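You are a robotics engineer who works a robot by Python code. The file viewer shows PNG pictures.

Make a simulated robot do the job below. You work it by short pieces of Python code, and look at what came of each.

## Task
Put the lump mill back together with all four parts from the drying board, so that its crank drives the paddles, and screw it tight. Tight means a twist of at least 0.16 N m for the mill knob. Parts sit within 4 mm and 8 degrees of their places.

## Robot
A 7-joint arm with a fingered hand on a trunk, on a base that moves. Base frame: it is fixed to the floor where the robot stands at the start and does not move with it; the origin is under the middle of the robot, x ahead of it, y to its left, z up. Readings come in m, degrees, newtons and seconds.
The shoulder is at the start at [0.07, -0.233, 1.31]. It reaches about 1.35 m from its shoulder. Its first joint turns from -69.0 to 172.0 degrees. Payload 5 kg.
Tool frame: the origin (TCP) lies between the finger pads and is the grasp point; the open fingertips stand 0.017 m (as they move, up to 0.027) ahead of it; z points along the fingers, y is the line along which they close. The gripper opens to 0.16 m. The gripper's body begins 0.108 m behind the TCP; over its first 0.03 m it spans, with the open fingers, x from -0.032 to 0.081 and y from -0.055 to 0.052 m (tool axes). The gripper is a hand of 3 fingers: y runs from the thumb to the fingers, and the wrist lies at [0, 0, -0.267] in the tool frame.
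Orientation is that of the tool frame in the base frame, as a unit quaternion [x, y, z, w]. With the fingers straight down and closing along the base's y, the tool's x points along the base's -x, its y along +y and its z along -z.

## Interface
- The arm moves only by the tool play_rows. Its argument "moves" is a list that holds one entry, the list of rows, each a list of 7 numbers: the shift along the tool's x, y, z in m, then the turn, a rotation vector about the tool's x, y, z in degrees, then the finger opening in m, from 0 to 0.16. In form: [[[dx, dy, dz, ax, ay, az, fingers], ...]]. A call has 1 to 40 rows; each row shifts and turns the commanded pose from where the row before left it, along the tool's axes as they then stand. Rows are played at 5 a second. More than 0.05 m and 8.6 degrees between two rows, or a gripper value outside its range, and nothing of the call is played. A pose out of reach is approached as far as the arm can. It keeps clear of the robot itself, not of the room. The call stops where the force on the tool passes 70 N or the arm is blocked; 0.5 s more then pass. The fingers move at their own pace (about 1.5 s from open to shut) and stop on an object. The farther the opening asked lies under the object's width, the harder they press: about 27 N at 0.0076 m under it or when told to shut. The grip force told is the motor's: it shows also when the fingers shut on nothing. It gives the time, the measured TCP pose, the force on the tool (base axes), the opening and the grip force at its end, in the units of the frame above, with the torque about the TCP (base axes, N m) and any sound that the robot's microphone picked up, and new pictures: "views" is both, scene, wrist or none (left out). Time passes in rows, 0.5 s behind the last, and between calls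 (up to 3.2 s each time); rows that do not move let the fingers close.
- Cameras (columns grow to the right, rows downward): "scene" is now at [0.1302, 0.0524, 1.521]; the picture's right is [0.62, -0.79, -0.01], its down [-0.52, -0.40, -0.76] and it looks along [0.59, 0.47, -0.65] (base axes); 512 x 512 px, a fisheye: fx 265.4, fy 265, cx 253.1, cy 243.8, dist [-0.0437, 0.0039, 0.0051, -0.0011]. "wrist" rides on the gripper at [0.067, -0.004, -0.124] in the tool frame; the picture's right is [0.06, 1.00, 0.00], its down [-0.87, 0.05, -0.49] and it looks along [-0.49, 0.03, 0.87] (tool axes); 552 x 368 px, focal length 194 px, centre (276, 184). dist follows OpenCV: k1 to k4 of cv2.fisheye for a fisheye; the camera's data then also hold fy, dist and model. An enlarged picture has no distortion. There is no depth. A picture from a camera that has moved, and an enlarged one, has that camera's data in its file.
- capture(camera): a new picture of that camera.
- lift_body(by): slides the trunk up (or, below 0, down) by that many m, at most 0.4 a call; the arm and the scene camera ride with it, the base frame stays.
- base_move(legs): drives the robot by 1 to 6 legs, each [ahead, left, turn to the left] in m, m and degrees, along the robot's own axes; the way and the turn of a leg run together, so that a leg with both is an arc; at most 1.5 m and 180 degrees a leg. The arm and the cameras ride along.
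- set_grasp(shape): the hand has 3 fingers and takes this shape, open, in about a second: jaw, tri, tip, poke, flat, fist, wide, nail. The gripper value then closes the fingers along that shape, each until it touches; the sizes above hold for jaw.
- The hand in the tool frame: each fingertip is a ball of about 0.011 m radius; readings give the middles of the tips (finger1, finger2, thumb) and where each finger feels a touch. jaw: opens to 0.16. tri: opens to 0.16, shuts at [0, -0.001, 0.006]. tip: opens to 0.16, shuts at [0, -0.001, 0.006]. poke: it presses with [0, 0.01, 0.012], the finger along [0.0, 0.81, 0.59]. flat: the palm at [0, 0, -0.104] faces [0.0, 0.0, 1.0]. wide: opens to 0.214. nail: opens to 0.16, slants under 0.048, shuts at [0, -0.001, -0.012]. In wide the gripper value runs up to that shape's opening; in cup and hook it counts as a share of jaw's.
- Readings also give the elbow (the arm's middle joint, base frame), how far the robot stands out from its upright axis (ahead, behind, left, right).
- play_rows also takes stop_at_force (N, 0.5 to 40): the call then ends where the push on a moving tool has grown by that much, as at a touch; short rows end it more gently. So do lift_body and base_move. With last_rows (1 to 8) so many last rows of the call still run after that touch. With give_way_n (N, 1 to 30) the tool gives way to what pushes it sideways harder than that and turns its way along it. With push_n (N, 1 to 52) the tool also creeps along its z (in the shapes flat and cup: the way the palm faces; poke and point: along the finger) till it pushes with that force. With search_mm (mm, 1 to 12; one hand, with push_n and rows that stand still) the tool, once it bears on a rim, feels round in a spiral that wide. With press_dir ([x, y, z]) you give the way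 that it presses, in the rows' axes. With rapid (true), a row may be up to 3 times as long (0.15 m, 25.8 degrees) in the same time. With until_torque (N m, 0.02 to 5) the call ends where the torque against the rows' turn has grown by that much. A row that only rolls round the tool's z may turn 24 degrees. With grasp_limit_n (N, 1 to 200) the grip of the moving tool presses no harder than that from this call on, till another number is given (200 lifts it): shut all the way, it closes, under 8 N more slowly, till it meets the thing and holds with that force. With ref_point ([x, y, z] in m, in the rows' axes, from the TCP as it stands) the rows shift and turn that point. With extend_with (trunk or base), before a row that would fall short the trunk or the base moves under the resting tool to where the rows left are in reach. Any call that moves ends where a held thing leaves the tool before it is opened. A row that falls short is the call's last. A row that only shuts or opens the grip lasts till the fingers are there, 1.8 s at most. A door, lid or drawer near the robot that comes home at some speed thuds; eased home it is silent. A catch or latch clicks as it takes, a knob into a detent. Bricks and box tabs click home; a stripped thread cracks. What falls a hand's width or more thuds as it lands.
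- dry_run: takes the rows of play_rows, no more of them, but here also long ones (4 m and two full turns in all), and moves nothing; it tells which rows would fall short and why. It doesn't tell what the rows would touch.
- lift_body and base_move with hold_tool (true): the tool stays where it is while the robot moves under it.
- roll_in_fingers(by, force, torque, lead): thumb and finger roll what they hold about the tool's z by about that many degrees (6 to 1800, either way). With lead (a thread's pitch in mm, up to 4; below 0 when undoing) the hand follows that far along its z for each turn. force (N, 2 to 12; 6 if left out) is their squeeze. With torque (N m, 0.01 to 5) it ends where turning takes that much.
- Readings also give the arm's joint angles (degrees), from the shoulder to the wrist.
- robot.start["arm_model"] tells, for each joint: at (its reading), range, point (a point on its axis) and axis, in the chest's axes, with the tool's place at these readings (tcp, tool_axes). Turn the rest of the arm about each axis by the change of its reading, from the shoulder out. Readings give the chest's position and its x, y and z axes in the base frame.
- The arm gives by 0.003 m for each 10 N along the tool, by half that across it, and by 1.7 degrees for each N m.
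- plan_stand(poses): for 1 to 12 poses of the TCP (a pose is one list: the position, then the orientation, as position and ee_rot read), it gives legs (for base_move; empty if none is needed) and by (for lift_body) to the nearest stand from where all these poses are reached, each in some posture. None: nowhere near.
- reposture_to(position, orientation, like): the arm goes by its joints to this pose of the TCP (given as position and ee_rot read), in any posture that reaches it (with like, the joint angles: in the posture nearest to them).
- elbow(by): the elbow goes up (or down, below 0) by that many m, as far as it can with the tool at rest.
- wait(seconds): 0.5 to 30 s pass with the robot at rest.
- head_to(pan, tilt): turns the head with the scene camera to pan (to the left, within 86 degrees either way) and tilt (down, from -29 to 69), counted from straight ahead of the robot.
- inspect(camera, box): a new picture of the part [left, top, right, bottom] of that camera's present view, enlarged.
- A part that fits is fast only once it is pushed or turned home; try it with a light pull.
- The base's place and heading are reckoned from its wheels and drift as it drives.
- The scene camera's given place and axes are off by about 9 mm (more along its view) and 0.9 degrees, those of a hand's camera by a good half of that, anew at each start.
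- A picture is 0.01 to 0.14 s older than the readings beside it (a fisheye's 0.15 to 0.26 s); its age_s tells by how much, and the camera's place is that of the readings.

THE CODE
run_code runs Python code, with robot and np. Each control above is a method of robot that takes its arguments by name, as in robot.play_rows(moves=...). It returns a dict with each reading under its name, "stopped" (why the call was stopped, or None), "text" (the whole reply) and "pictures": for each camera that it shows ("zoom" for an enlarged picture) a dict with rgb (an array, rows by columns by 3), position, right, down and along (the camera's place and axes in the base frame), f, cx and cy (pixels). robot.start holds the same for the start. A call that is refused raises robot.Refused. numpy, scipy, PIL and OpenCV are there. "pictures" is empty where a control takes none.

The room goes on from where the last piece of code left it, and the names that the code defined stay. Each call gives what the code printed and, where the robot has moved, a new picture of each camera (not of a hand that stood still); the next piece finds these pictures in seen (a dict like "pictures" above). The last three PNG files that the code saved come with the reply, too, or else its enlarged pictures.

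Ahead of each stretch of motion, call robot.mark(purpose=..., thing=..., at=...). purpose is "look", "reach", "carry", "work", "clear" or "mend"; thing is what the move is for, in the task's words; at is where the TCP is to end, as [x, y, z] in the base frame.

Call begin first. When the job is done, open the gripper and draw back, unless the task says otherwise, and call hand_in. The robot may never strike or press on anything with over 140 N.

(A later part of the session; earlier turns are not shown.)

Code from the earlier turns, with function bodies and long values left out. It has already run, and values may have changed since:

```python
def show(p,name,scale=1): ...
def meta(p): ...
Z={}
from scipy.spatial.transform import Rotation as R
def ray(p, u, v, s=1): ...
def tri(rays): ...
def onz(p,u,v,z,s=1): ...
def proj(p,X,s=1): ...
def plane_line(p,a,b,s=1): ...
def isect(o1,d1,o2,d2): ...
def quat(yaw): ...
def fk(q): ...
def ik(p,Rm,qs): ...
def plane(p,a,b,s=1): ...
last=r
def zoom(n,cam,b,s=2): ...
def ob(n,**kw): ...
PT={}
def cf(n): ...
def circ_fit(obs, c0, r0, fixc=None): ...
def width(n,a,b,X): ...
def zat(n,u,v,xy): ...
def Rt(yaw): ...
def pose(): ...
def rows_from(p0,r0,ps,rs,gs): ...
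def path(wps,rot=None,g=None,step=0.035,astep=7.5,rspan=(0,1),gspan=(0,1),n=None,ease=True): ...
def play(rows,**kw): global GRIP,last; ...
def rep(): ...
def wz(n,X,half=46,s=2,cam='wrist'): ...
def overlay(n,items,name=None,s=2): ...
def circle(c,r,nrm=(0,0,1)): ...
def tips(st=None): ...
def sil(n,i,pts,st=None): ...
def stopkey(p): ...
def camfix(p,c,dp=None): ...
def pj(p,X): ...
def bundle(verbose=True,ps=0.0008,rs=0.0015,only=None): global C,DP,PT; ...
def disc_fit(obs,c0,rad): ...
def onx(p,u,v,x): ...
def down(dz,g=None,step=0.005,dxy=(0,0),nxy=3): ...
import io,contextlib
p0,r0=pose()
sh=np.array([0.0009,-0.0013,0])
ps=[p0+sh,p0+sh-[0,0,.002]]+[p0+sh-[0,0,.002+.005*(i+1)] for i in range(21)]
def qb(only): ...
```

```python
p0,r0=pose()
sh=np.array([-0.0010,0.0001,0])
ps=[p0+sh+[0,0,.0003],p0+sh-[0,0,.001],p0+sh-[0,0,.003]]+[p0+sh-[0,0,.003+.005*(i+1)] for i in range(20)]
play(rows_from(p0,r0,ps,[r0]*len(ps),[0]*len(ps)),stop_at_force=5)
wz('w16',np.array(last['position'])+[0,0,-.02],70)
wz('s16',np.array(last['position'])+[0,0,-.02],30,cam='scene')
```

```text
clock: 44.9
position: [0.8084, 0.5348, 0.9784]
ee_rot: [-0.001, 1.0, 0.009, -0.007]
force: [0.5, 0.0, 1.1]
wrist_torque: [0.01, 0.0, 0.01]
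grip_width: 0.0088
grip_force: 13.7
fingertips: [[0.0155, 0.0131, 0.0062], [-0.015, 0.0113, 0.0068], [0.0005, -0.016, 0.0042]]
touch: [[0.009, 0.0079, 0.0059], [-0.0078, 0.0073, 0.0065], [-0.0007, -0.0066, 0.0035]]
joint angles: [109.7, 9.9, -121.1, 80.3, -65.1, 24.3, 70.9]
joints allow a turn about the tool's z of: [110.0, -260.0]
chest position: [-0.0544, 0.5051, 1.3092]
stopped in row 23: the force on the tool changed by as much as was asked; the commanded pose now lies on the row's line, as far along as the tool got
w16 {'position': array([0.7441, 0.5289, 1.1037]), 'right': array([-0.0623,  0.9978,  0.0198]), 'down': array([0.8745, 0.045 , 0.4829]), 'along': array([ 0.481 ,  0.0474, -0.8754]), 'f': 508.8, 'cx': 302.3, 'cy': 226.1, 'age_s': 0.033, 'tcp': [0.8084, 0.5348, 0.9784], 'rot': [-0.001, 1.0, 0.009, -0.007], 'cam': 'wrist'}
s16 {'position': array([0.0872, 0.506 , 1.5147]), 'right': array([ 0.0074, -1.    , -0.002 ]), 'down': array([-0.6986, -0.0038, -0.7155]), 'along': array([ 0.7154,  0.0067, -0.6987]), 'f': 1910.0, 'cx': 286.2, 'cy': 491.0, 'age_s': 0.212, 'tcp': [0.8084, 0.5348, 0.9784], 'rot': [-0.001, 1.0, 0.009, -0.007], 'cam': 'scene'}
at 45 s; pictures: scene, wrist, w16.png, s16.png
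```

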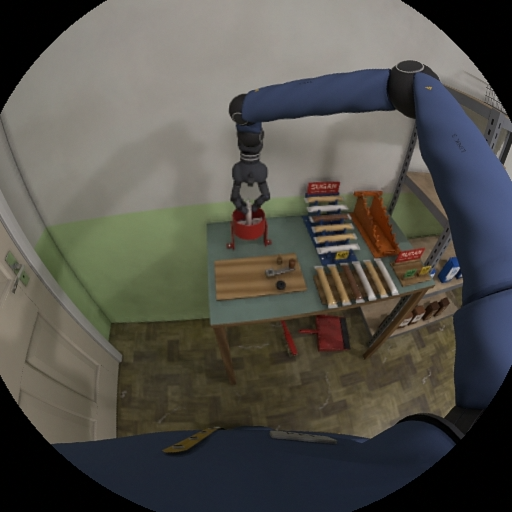

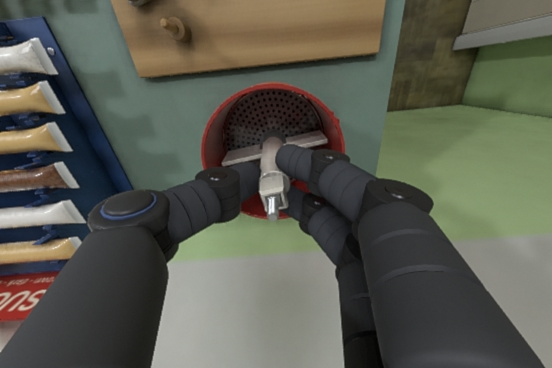

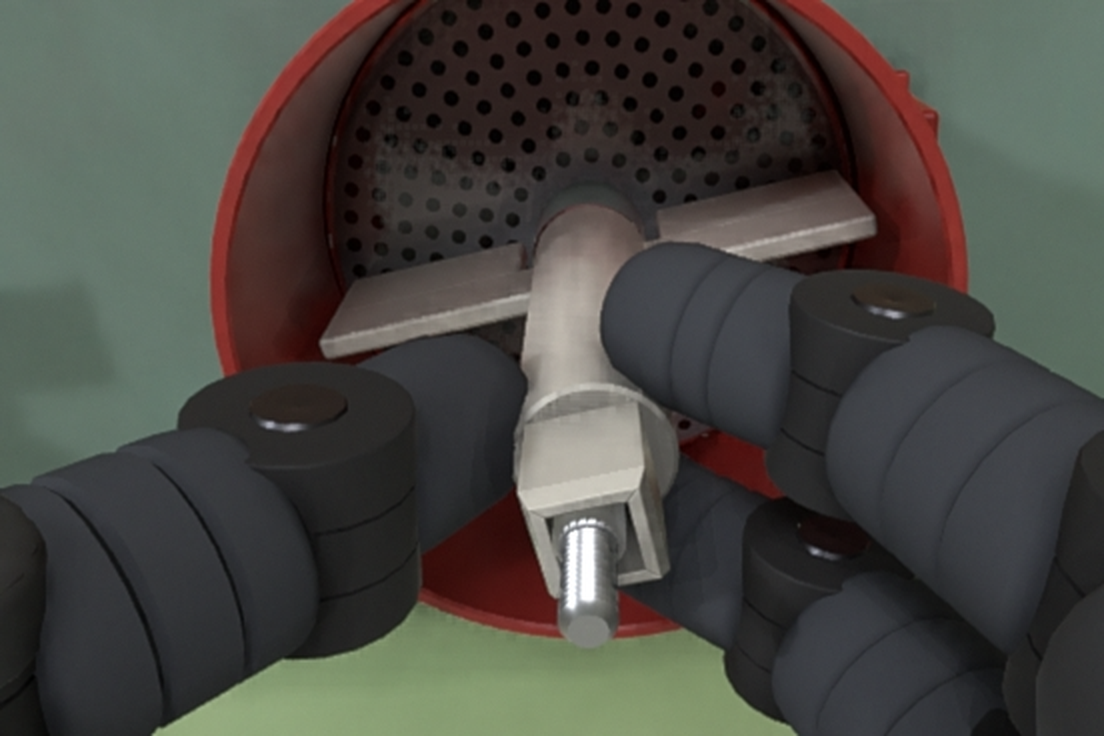

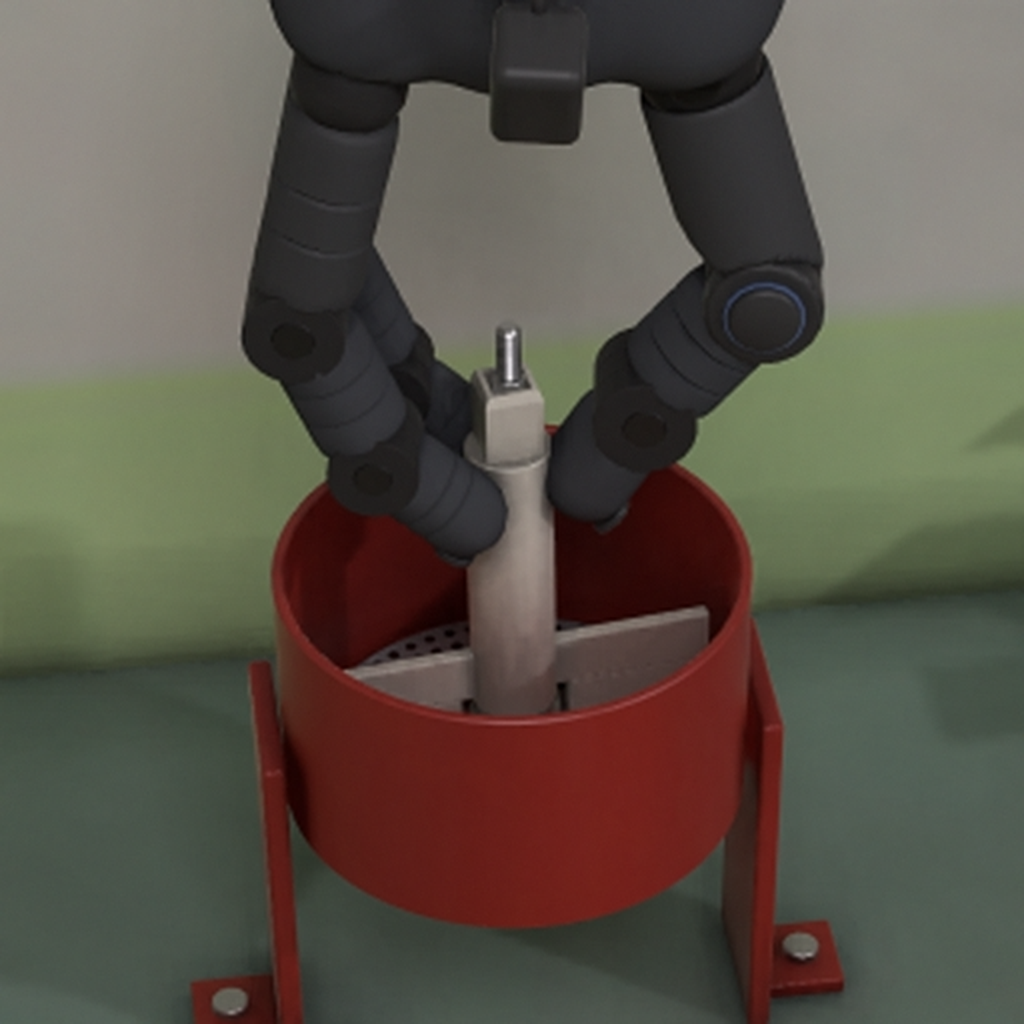

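```python
ob('s16',scrL=(230,1000),scrR=(800,946),tip=(508,335))
ob('w16',top=(589,631,3))
K=np.mean([PT[k] for k in ['kFL','kFR','kNL','kNR']],0)
d=(PT['kFR']-PT['kFL'])+(PT['kNR']-PT['kNL']);e=(PT['kFL']-PT['kNL'])+(PT['kFR']-PT['kNR'])
print(K,np.degrees(np.arctan2(d[0],-d[1])),np.degrees(np.arctan2(e[1],e[0])))
YC=20.5-90
p0,r0=pose()
robot.mark(purpose='clear',thing='paddle rotor',at=[0.808,0.535,1.05])
play([[0,0,0,0,0,0,0.024],[0,0,0,0,0,0,0.036]])
g=K+Rt(YC).apply([0,0.002,0]);g[2]=0.875
rows=path([p0+[0,0,.04],p0+[-.004,-.002,.075],[0.765,0.513,1.06],[0.68,0.472,0.98],g],Rt(YC),0.038,rspan=(.2,.9),step=0.035)
print(len(rows),robot.dry_run(moves=[rows])['text'])
robot.mark(purpose='reach',thing='crank',at=[float(g[0]),float(g[1]),0.829])
play(rows)
wz('w17',K,70)
wz('s17',K+[0,0,.02],30,cam='scene')
```

```text
[0.6497 0.4615 0.828 ] 20.650162563917785 20.40564593589784
clock: 46.5
position: [0.8083, 0.5347, 0.9784]
ee_rot: [-0.001, 1.0, 0.009, -0.007]
force: [-0.9, -0.4, 0.0]
mean force: [0.0, -0.15, 0.62]
wrist_torque: [0.01, 0.02, 0.01]
grip_width: 0.0359
grip_force: 0.0
fingertips: [[0.0155, 0.0279, 0.0057], [-0.015, 0.0278, 0.0074], [-0.0005, -0.0302, 0.0043]]
joint angles: [109.7, 9.9, -121.1, 80.3, -65.1, 24.3, 70.9]
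joints allow a turn about the tool's z of: [110.0, -260.0]
chest position: [-0.0546, 0.5051, 1.3093]
20 every row is in reach
fingertips at the last pose, as now bent (base frame): [[0.673, 0.487, 0.868], [0.683, 0.459, 0.867], [0.623, 0.453, 0.87]]
clock: 50.8
position: [0.6511, 0.4639, 0.8739]
ee_rot: [0.572, 0.82, 0.001, 0.001]
force: [-0.2, -0.4, 0.0]
wrist_torque: [-0.01, -0.02, -0.01]
grip_width: 0.0377
grip_force: 0.1
fingertips: [[0.0154, 0.0293, 0.006], [-0.015, 0.0284, 0.0074], [-0.0003, -0.0312, 0.0052]]
joint angles: [100.3, 23.8, -113.9, 106.1, -68.5, 3.3, 151.2]
joints allow a turn about the tool's z of: [20.0, -330.0]
chest position: [-0.056, 0.5046, 1.3119]
w17 {'position': array([0.6237, 0.5237, 0.9988]), 'right': array([0.9155, 0.4024, 0.0021]), 'down': array([ 0.3496, -0.7982,  0.4907]), 'along': array([ 0.1992, -0.4484, -0.8713]), 'f': 508.8, 'cx': 299.7, 'cy': 255.0, 'age_s': 0.019, 'tcp': [0.6511, 0.4639, 0.8739], 'rot': [0.572, 0.82, 0.001, 0.001], 'cam': 'wrist'}
s17 {'position': array([0.0864, 0.5046, 1.5172]), 'right': array([ 0.0073, -1.    , -0.0028]), 'down': array([-0.6983, -0.0031, -0.7158]), 'along': array([ 0.7158,  0.0072, -0.6983]), 'f': 1910.0, 'cx': 130.2, 'cy': 76.1, 'age_s': 0.232, 'tcp': [0.6511, 0.4639, 0.8739], 'rot': [0.572, 0.82, 0.001, 0.001], 'cam': 'scene'}
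at 51 s; pictures: scene, wrist, w17.png, s17.png
```

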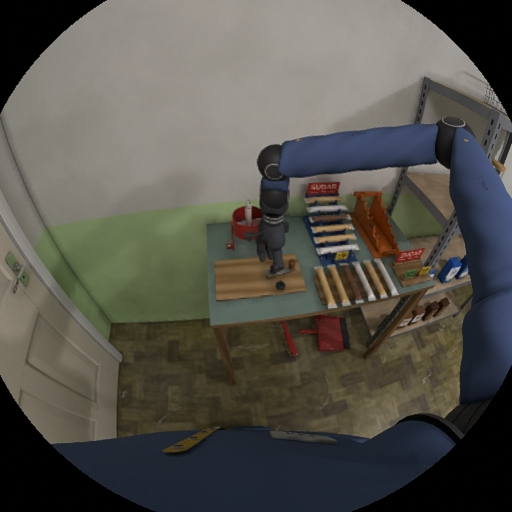

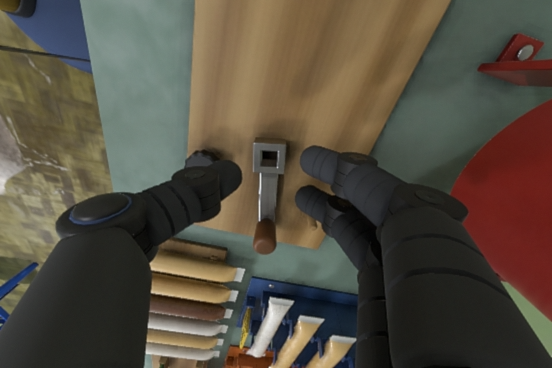

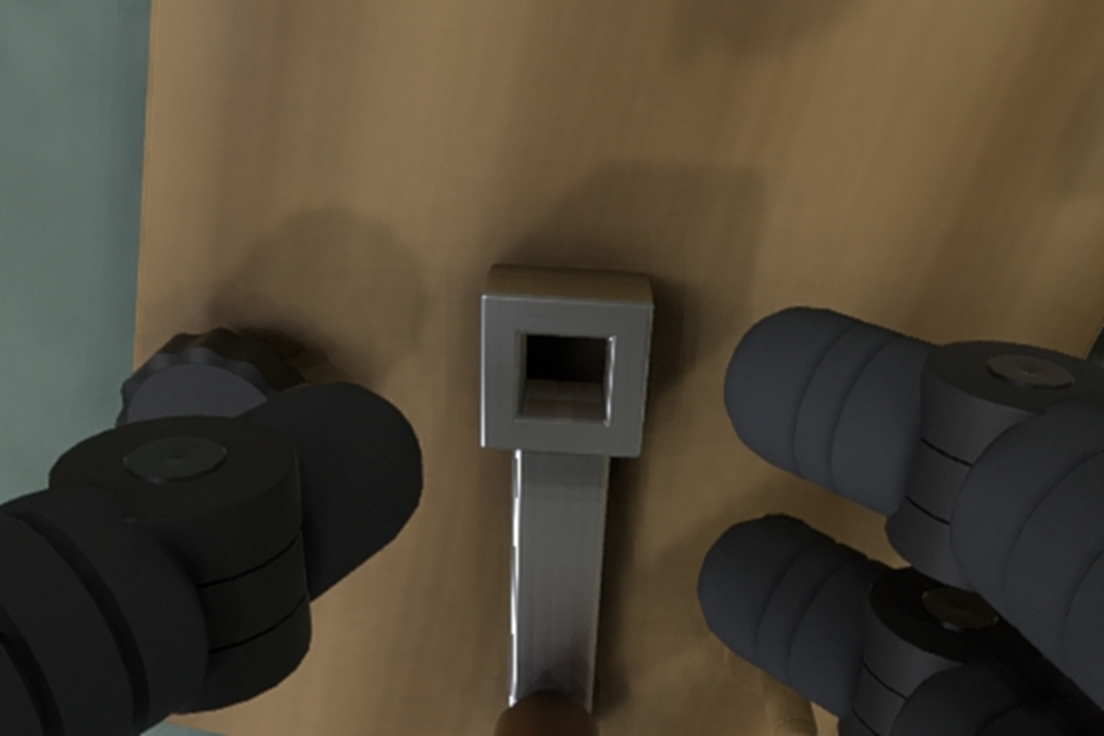

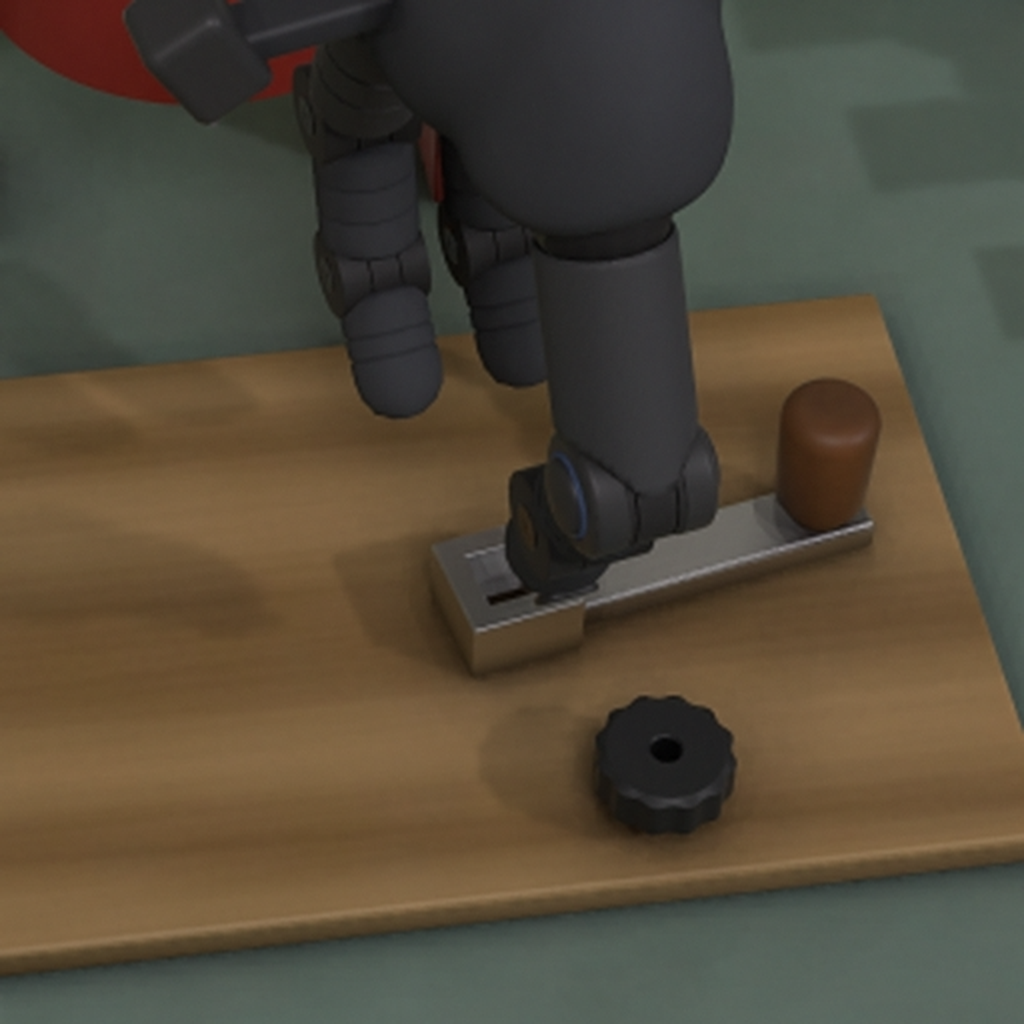

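```python
ob('w17',kNL=(481,295,2),kFL=(653,306,2),kFR=(641,458,2),kNR=(480,448,2))
ob('s17',knob=(666,747),kFL=(431,545,2),kNL=(475,631,2),bFR=(875,295,3))
qb(['kFL','kFR','kNL','kNR','knob','sh'])
# mean camera-in-tool (as reported)
seenk={};
for n,p in Z.items():
    if p.get('cam')=='wrist' and 'tcp' in p:
        Rq=R.from_quat(p['rot']);M=np.array([p['right'],p['down'],p['along']]).T
        seenk[stopkey(p)]=(Rq.inv().apply(p['position']-p['tcp']),Rq.inv()*R.from_matrix(M))
CT=np.array([v[0] for v in seenk.values()]);CR=R.concatenate([v[1] for v in seenk.values()]).mean()
print(CT.mean(0),CT.std(0));CT=CT.mean(0)
def toolpose(n):
    # tool pose implied by the (fitted) wrist camera pose of picture n
    p=cf(n);M=R.from_matrix(np.array([p['right'],p['down'],p['along']]).T)
    M0=M*R.from_rotvec(C['w'][3:]).inv();pos=p['position']-M0.apply(C['w'][:3])
    Rq=M0*CR.inv();return pos-Rq.apply(CT),Rq
K=np.mean([PT[k] for k in ['kFL','kFR','kNL','kNR']],0)
tp,tr=toolpose('w17');print('tool',tp,last['position'],tr.as_quat())
Kw=np.mean([onz(cf('w17'),u,v,K[2],2) for u,v in [(481,295),(653,306),(641,458),(480,448)]],0)
print('block in tool',tr.inv().apply(K-tp),tr.inv().apply(Kw-tp),'knob in tool',tr.inv().apply(PT['knob']-tp))
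print([tr.inv().apply(onz(cf('w17'),u,v,K[2],2)-tp) for u,v in [(481,295),(653,306),(641,458),(480,448)]])
overlay('w17',[circle(t,.0105,t-cf('w17')['position']) for t in tp+tr.apply(last['fingertips'])]+[K])
```

```text
rms 0.5128095791114736 {'w': array([ 0.0062, -0.0027,  0.0124, -0.0017, -0.0045, -0.0102]), 's': array([ 0.    , -0.0002, -0.0055, -0.0039, -0.0107, -0.0143]), 'b': array([0.003 , 0.0015, 0.0031]), 'r': np.float64(0.010335422279931573), 'rt': np.float64(0.011060719795095528)}
kFL [0.658  0.4788 0.8276] [0.6 0.5 1.1]
kFR [0.6677 0.4531 0.8274] [0.7 0.5 1.2]
kNL [0.6323 0.4693 0.8278] [0.6 0.5 1.1]
kNR [0.642  0.4436 0.8278] [0.6 0.5 1.2]
knob [0.5983 0.4272 0.8305] [0.6 0.5 1.1]
sh [0.8078 0.5378 1.0002] [0.8 0.5 1.2]
  res ('parts', 'kNR', 362, 602, 2) [-0.8299  2.7256]

[ 0.0666 -0.0057 -0.1248] [0.001  0.0012 0.0008]
tool [0.6515 0.4637 0.8735] [0.6511, 0.4639, 0.8739] [-0.5721 -0.8201 -0.0013  0.0002]
block in tool [-0.002  -0.0024  0.0458] [-0.002  -0.0024  0.0458] knob in tool [-0.016  -0.0626  0.0429]
[array([ 0.0116, -0.0163,  0.0458]), array([0.0117, 0.0113, 0.0459]), array([-0.0156,  0.0118,  0.0458]), array([-0.0156, -0.0162,  0.0458])]
at 51 s; pictures: w17_o.png
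```

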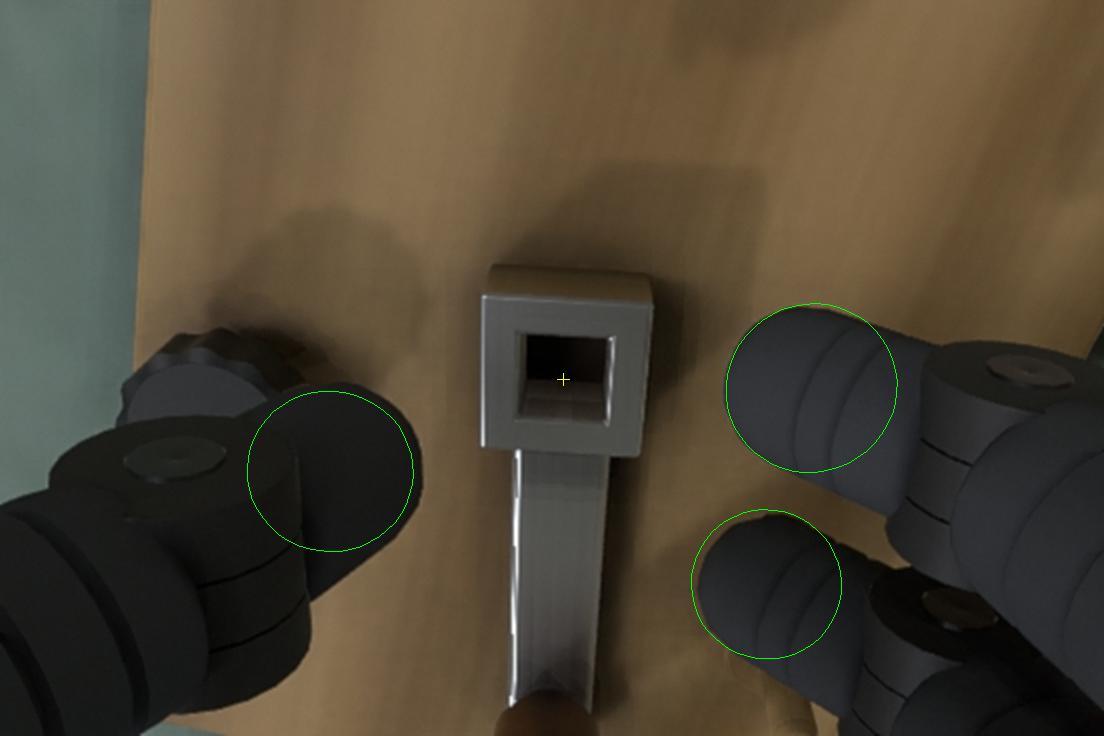

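```python
play([[-0.0006,-0.0002,0.006,0,0,0,0.038],[-0.0008,-0.0003,0.012,0,0,0,0.038],[-0.0005,-0.0003,0.010,0,0,0,0.038],[0,0,0.005,0,0,0,0.038]])
play([[0,0,0.003,0,0,0,0.038]]*5,stop_at_force=2.0)
wz('w18',K,50)
```

```text
clock: 52.1
position: [0.6521, 0.4598, 0.8408]
ee_rot: [0.572, 0.82, 0.002, 0.001]
force: [0.9, -0.6, 0.2]
wrist_torque: [0.0, 0.01, -0.01]
grip_width: 0.0377
grip_force: 0.1
fingertips: [[0.0154, 0.0293, 0.006], [-0.015, 0.0284, 0.0074], [-0.0003, -0.0312, 0.0052]]
joint angles: [98.1, 23.5, -115.3, 104.8, -66.8, 1.3, 150.3]
joints allow a turn about the tool's z of: [20.0, -330.0]
chest position: [-0.0563, 0.5045, 1.3118]
clock: 53.8
position: [0.6522, 0.4625, 0.8291]
ee_rot: [0.572, 0.82, 0.002, 0.001]
force: [0.5, -0.1, -0.2]
wrist_torque: [0.01, 0.01, 0.03]
grip_width: 0.0382
grip_force: 0.0
fingertips: [[0.0154, 0.0293, 0.006], [-0.015, 0.0284, 0.0074], [-0.0003, -0.0312, 0.0052]]
joint angles: [97.1, 23.3, -115.4, 104.3, -66.5, 0.5, 149.9]
joints allow a turn about the tool's z of: [20.0, -330.0]
chest position: [-0.0562, 0.5046, 1.3117]
stopped in row 5: the force on the tool changed by as much as was asked; the commanded pose now lies on the row's line, as far along as the tool got
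w18 {'position': array([0.6244, 0.5207, 0.9535]), 'right': array([0.915 , 0.4034, 0.004 ]), 'down': array([ 0.35  , -0.7987,  0.4895]), 'along': array([ 0.2007, -0.4466, -0.872 ]), 'f': 712.3, 'cx': 316.5, 'cy': 202.4, 'age_s': 0.039, 'tcp': [0.6522, 0.4625, 0.8291], 'rot': [0.572, 0.82, 0.002, 0.001], 'cam': 'wrist'}
at 54 s; pictures: scene, wrist, w18.png
```

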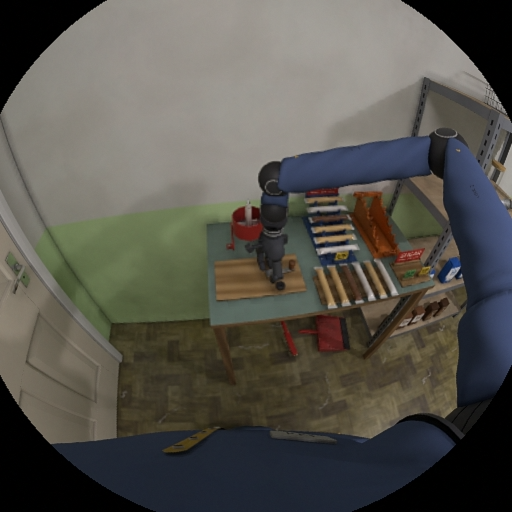

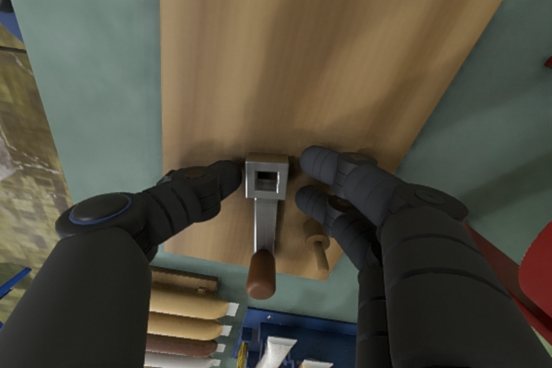

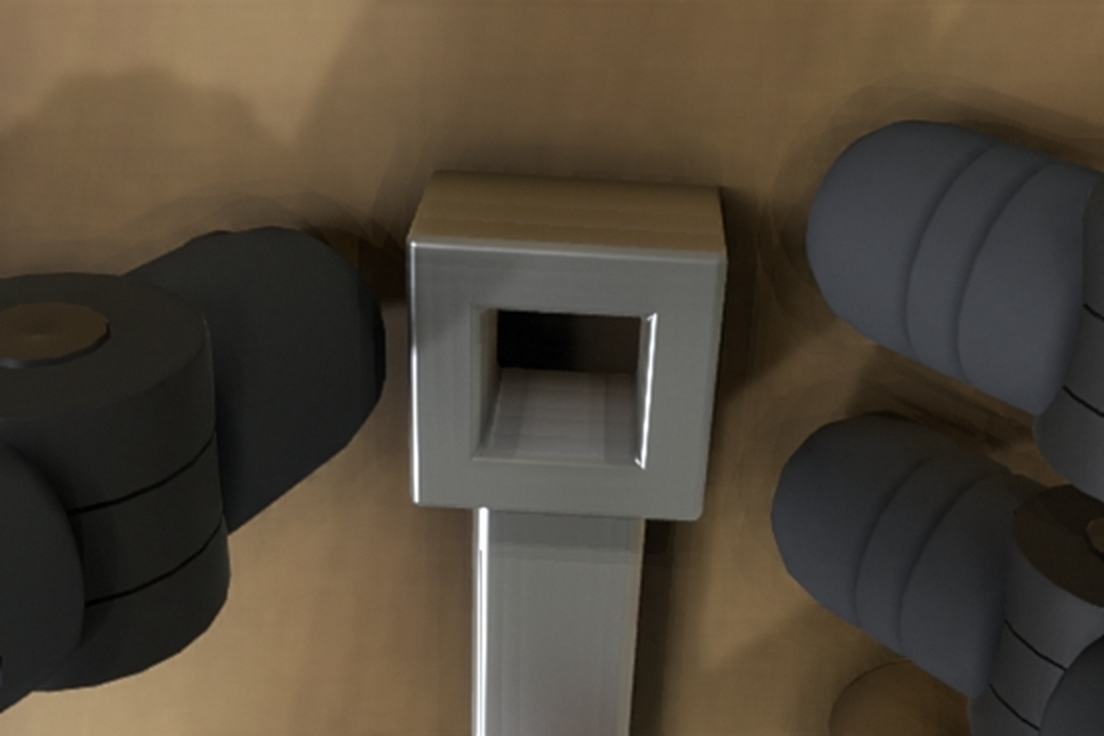

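```python
play([[0,-0.0012,0,0,0,0,0.031],[0,0,0,0,0,0,0.0],[0,0,0,0,0,0,0.0]],grasp_limit_n=14)
wz('w19',K,50)
```

```text
clock: 55.2
position: [0.651, 0.4602, 0.8296]
ee_rot: [0.572, 0.82, 0.002, 0.001]
force: [-0.7, -0.5, -0.2]
mean force: [0.12, 0.05, 0.62]
wrist_torque: [0.03, -0.04, -0.04]
grip_width: 0.0254
grip_force: 14.3
fingertips: [[0.0153, 0.0219, 0.0058], [-0.015, 0.021, 0.0057], [-0.0004, -0.0238, 0.0042]]
touch: [[0.0147, 0.0134, 0.0059], [-0.014, 0.0123, 0.0062], [0.0007, -0.0151, 0.0044]]
joint angles: [97.1, 23.4, -115.5, 104.5, -66.5, 0.3, 150.0]
joints allow a turn about the tool's z of: [20.0, -330.0]
chest position: [-0.0563, 0.5046, 1.3118]
w19 {'position': array([0.6226, 0.5205, 0.9547]), 'right': array([0.9147, 0.4041, 0.0029]), 'down': array([ 0.3506, -0.7969,  0.4919]), 'along': array([ 0.2011, -0.449 , -0.8706]), 'f': 712.3, 'cx': 305.4, 'cy': 202.4, 'age_s': 0.026, 'tcp': [0.651, 0.4602, 0.8296], 'rot': [0.572, 0.82, 0.002, 0.001], 'cam': 'wrist'}
at 55 s; pictures: scene, wrist, w19.png
```

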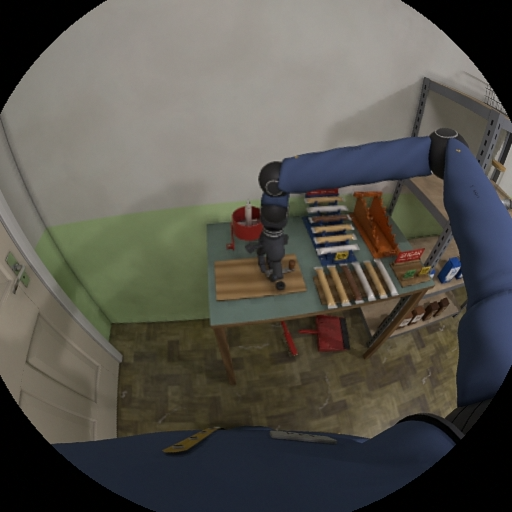

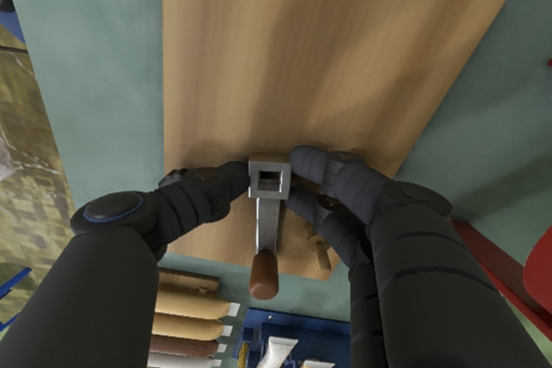

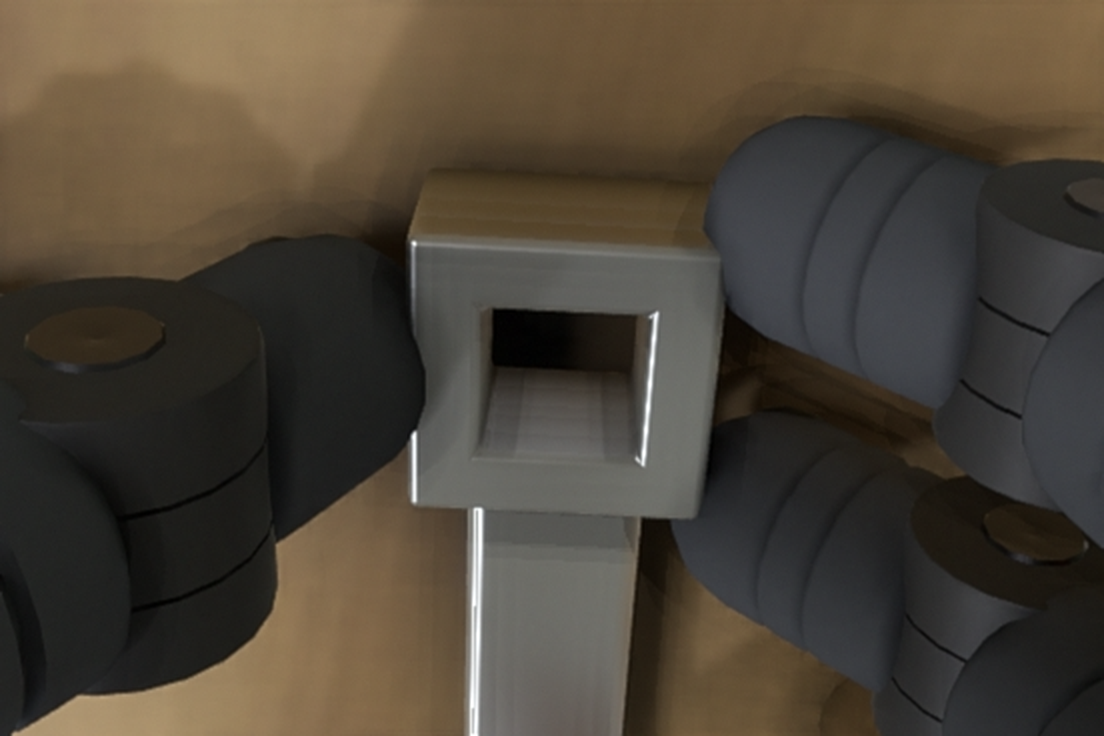

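```python
p0,r0=pose()
tp,tr=toolpose('w19')
BC=[tr.inv().apply(onz(cf('w19'),u,v,K[2],2)-tp) for u,v in [(408,236),(724,255),(698,520),(411,507)]]
print(np.array(BC),np.mean(BC,0));KT=np.mean(BC,0)
YP=15.8-90
tgt=np.r_[PT['sh'][:2]-Rt(YP).apply(KT)[:2],1.075]
robot.mark(purpose='carry',thing='crank',at=[float(tgt[0]),float(tgt[1]),1.002])
rows=path([p0+[0,0,.05],[0.668,0.468,0.97],[0.735,0.50,1.065],tgt],Rt(YP),0.0,rspan=(.2,.9),step=0.033)
play(rows)
wz('w20',PT['sh']+[0,0,.025],40)
wz('w20a',PT['sh']+[0,0,.05],80)
wz('s20',PT['sh']+[0,0,.01],30,cam='scene')
```

```text
[[ 0.0137 -0.0147  0.0022]
 [ 0.0139  0.0129  0.0023]
 [-0.0141  0.0134  0.0023]
 [-0.0146 -0.0145  0.0022]] [-0.0002 -0.0007  0.0022]
clock: 58.9
position: [0.8094, 0.5396, 1.073]
ee_rot: [0.602, 0.798, -0.003, 0.0]
force: [-0.4, -0.1, -2.5]
wrist_torque: [0.08, 0.04, -0.02]
grip_width: 0.0244
grip_force: 14.2
fingertips: [[0.0148, 0.0209, 0.005], [-0.0151, 0.0222, 0.0067], [-0.0001, -0.025, 0.0049]]
touch: [[0.0149, 0.0133, 0.0044], [-0.0125, 0.0133, 0.0056], [0.0003, -0.0151, 0.0047]]
joint angles: [114.3, 9.5, -117.4, 79.0, -72.2, 27.7, 142.6]
joints allow a turn about the tool's z of: [30.0, -330.0]
chest position: [-0.0546, 0.5044, 1.3129]
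w20 {'position': array([0.788 , 0.6022, 1.1975]), 'right': array([ 0.9428,  0.3332, -0.0048]), 'down': array([ 0.292 , -0.8192,  0.4935]), 'along': array([ 0.1606, -0.4666, -0.8697]), 'f': 890.4, 'cx': 317.4, 'cy': 312.8, 'age_s': 0.051, 'tcp': [0.8094, 0.5396, 1.073], 'rot': [0.602, 0.798, -0.003, 0.0], 'cam': 'wrist'}
w20a {'position': array([0.788 , 0.6022, 1.1975]), 'right': array([ 0.9428,  0.3332, -0.0048]), 'down': array([ 0.292 , -0.8192,  0.4935]), 'along': array([ 0.1606, -0.4666, -0.8697]), 'f': 445.2, 'cx': 299.0, 'cy': 220.8, 'age_s': 0.051, 'tcp': [0.8094, 0.5396, 1.073], 'rot': [0.602, 0.798, -0.003, 0.0], 'cam': 'wrist'}
s20 {'position': array([0.0872, 0.506 , 1.5188]), 'right': array([ 0.0074, -1.    , -0.002 ]), 'down': array([-0.6987, -0.0037, -0.7154]), 'along': array([ 0.7154,  0.0066, -0.6987]), 'f': 1910.0, 'cx': 294.0, 'cy': 581.4, 'age_s': 0.23, 'tcp': [0.8094, 0.5396, 1.073], 'rot': [0.602, 0.798, -0.003, 0.0], 'cam': 'scene'}
at 59 s; pictures: scene, wrist, w20.png, w20a.png, s20.png
```

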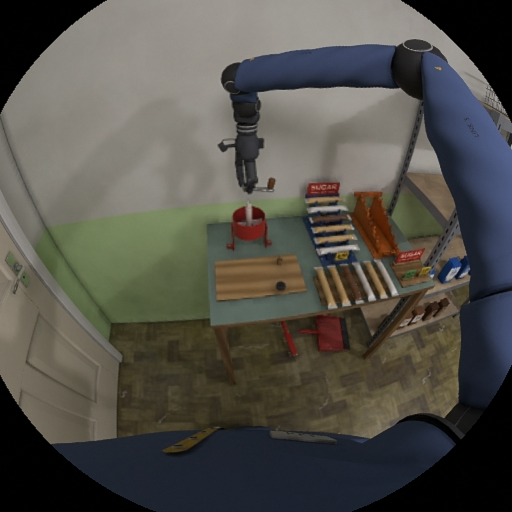

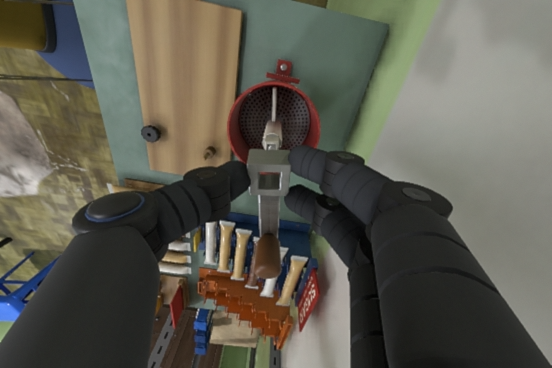

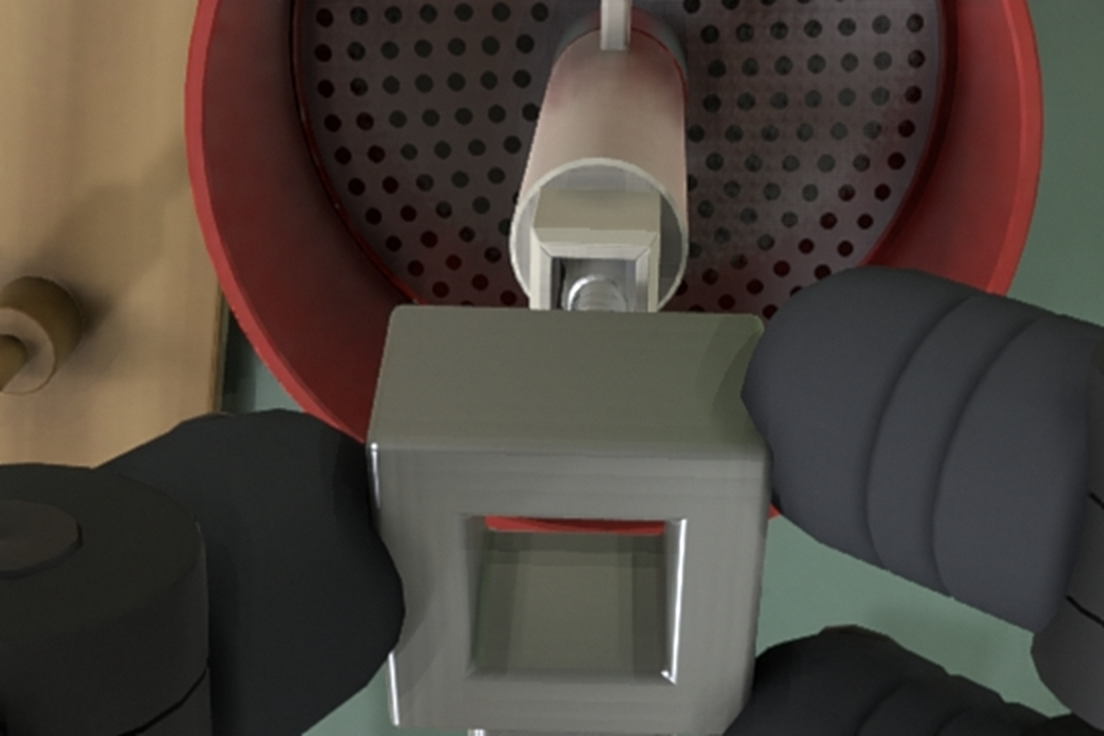

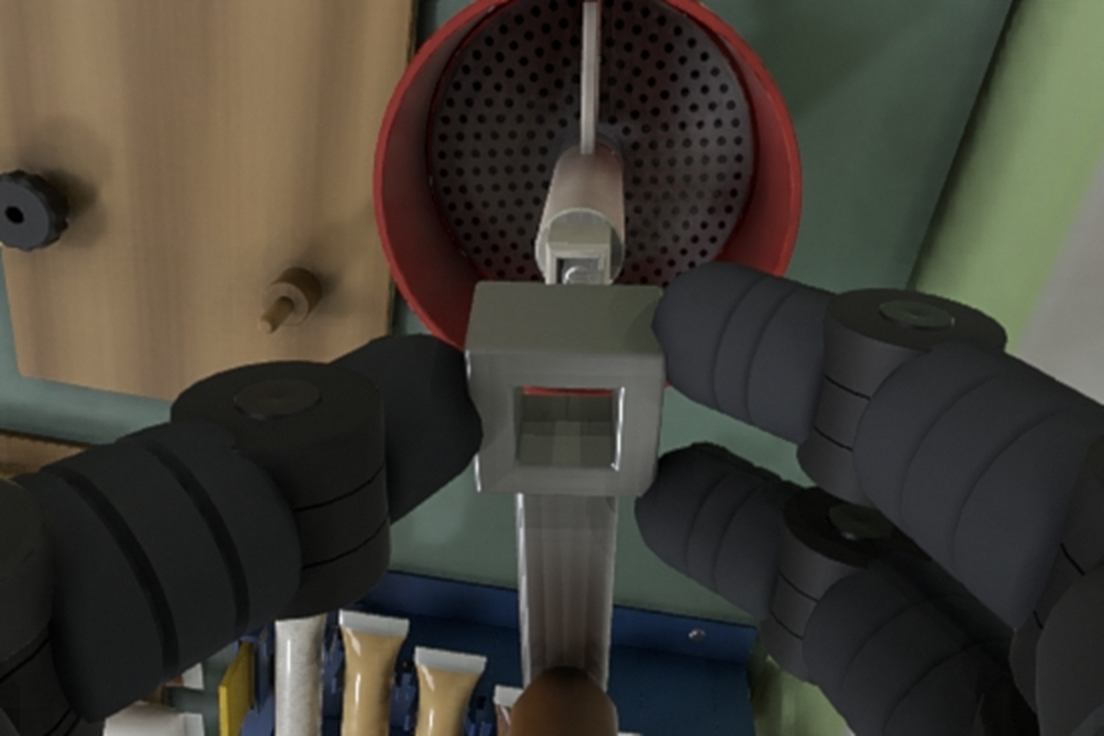

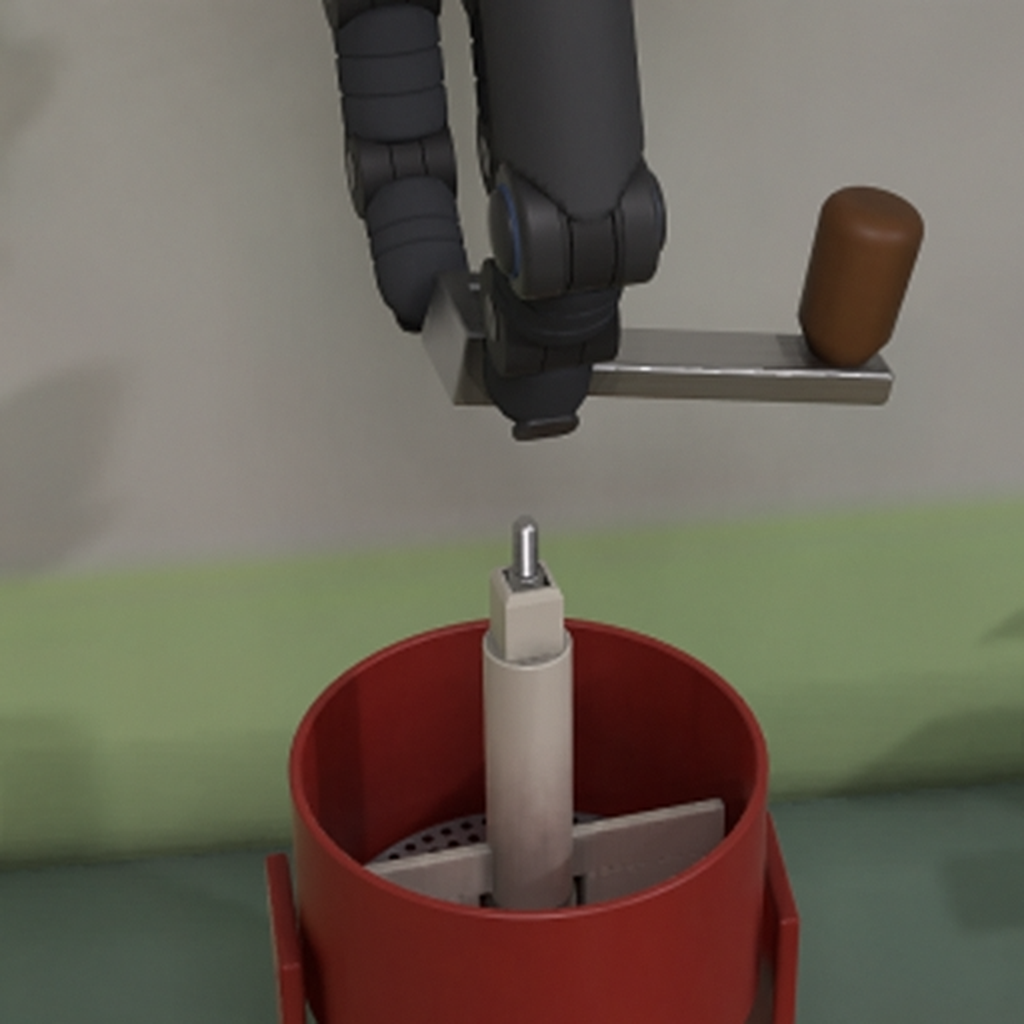

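```python
ea=np.array([np.sin(np.radians(20.5)),-np.cos(np.radians(20.5)),0]);eb=np.array([-ea[1],ea[0],0]);Mk=np.array([ea,eb,[0,0,1]]).T
zb=0.8092
print('arm end bottom',Mk.T@(onz(cf('s17'),872,541,zb,2)-K),Mk.T@(onz(cf('s2p'),710,609,zb,2)-K),'block bottom NL',Mk.T@(onz(cf('s17'),474,676,zb,2)-K))
ae=Mk.T@(onz(cf('s17'),872,541,zb,2)-K)
print('arm end top',zat('s17',873,520,K+Mk@ae)-K)
ob('s20',tip=(525,527),sh=(526,577,2))
ob('w20a',knob=(14,214,2));ob('w20',sh=(596,297,4))
qb(['sh','tip'])
w20b=zoom('w20b','wrist',[208,74,328,154]);print(proj(cf('w20b'),PT['scrL'],2))
a=Z['w20']['rgb'].astype(float)
b=wz('w20c',PT['sh']+[0,0,.025],40)['rgb'].astype(float)
print(meta(Z['w20c'])['cx'],meta(Z['w20c'])['cy'],np.abs(a-b).mean())
zoom('w20d','wrist',[220,45,340,125])
```

```text
arm end bottom [ 0.0928 -0.006  -0.0185] [ 0.093  -0.0059 -0.0185] block bottom NL [-0.0126 -0.0127 -0.0185]
arm end top [ 0.027  -0.0885 -0.0108]
rms 0.5312281861331425 {'w': array([ 0.006 , -0.0028,  0.0124, -0.0017, -0.0047, -0.01  ]), 's': array([ 0.0001, -0.0002, -0.0054, -0.0038, -0.0107, -0.0144]), 'b': array([0.0029, 0.0015, 0.0031]), 'r': np.float64(0.01038055439265415), 'rt': np.float64(0.0110373260857883)}
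sh [0.8081 0.5378 1.0001] [0.6 0.5 1.1]
tip [0.808  0.5379 1.0135] [0.6 0.5 1.1]
  res ('parts', 'kNR', 362, 602, 2) [-0.8844  2.7341]

w20b {'position': array([0.788 , 0.6022, 1.1975]), 'right': array([ 0.9428,  0.3332, -0.0048]), 'down': array([ 0.292 , -0.8192,  0.4935]), 'along': array([ 0.1606, -0.4666, -0.8697]), 'f': 890.4, 'cx': 312.8, 'cy': 506.0, 'age_s': 0.051, 'tcp': [0.8094, 0.5396, 1.073], 'rot': [0.602, 0.798, -0.003, 0.0], 'cam': 'wrist'}
[690.2031 -69.4706]
w20c {'position': array([0.788 , 0.6022, 1.1975]), 'right': array([ 0.9428,  0.3332, -0.0048]), 'down': array([ 0.292 , -0.8192,  0.4935]), 'along': array([ 0.1606, -0.4666, -0.8697]), 'f': 890.4, 'cx': 303.6, 'cy': 308.2, 'age_s': 0.051, 'tcp': [0.8094, 0.5396, 1.073], 'rot': [0.602, 0.798, -0.003, 0.0], 'cam': 'wrist'}
303.6 308.2 15.568331889308968
w20d {'position': array([0.788 , 0.6022, 1.1975]), 'right': array([ 0.9428,  0.3332, -0.0048]), 'down': array([ 0.292 , -0.8192,  0.4935]), 'along': array([ 0.1606, -0.4666, -0.8697]), 'f': 890.4, 'cx': 257.6, 'cy': 639.4, 'age_s': 0.051, 'tcp': [0.8094, 0.5396, 1.073], 'rot': [0.602, 0.798, -0.003, 0.0], 'cam': 'wrist'}
at 59 s; pictures: w20b.png, w20c.png, w20d.png
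```

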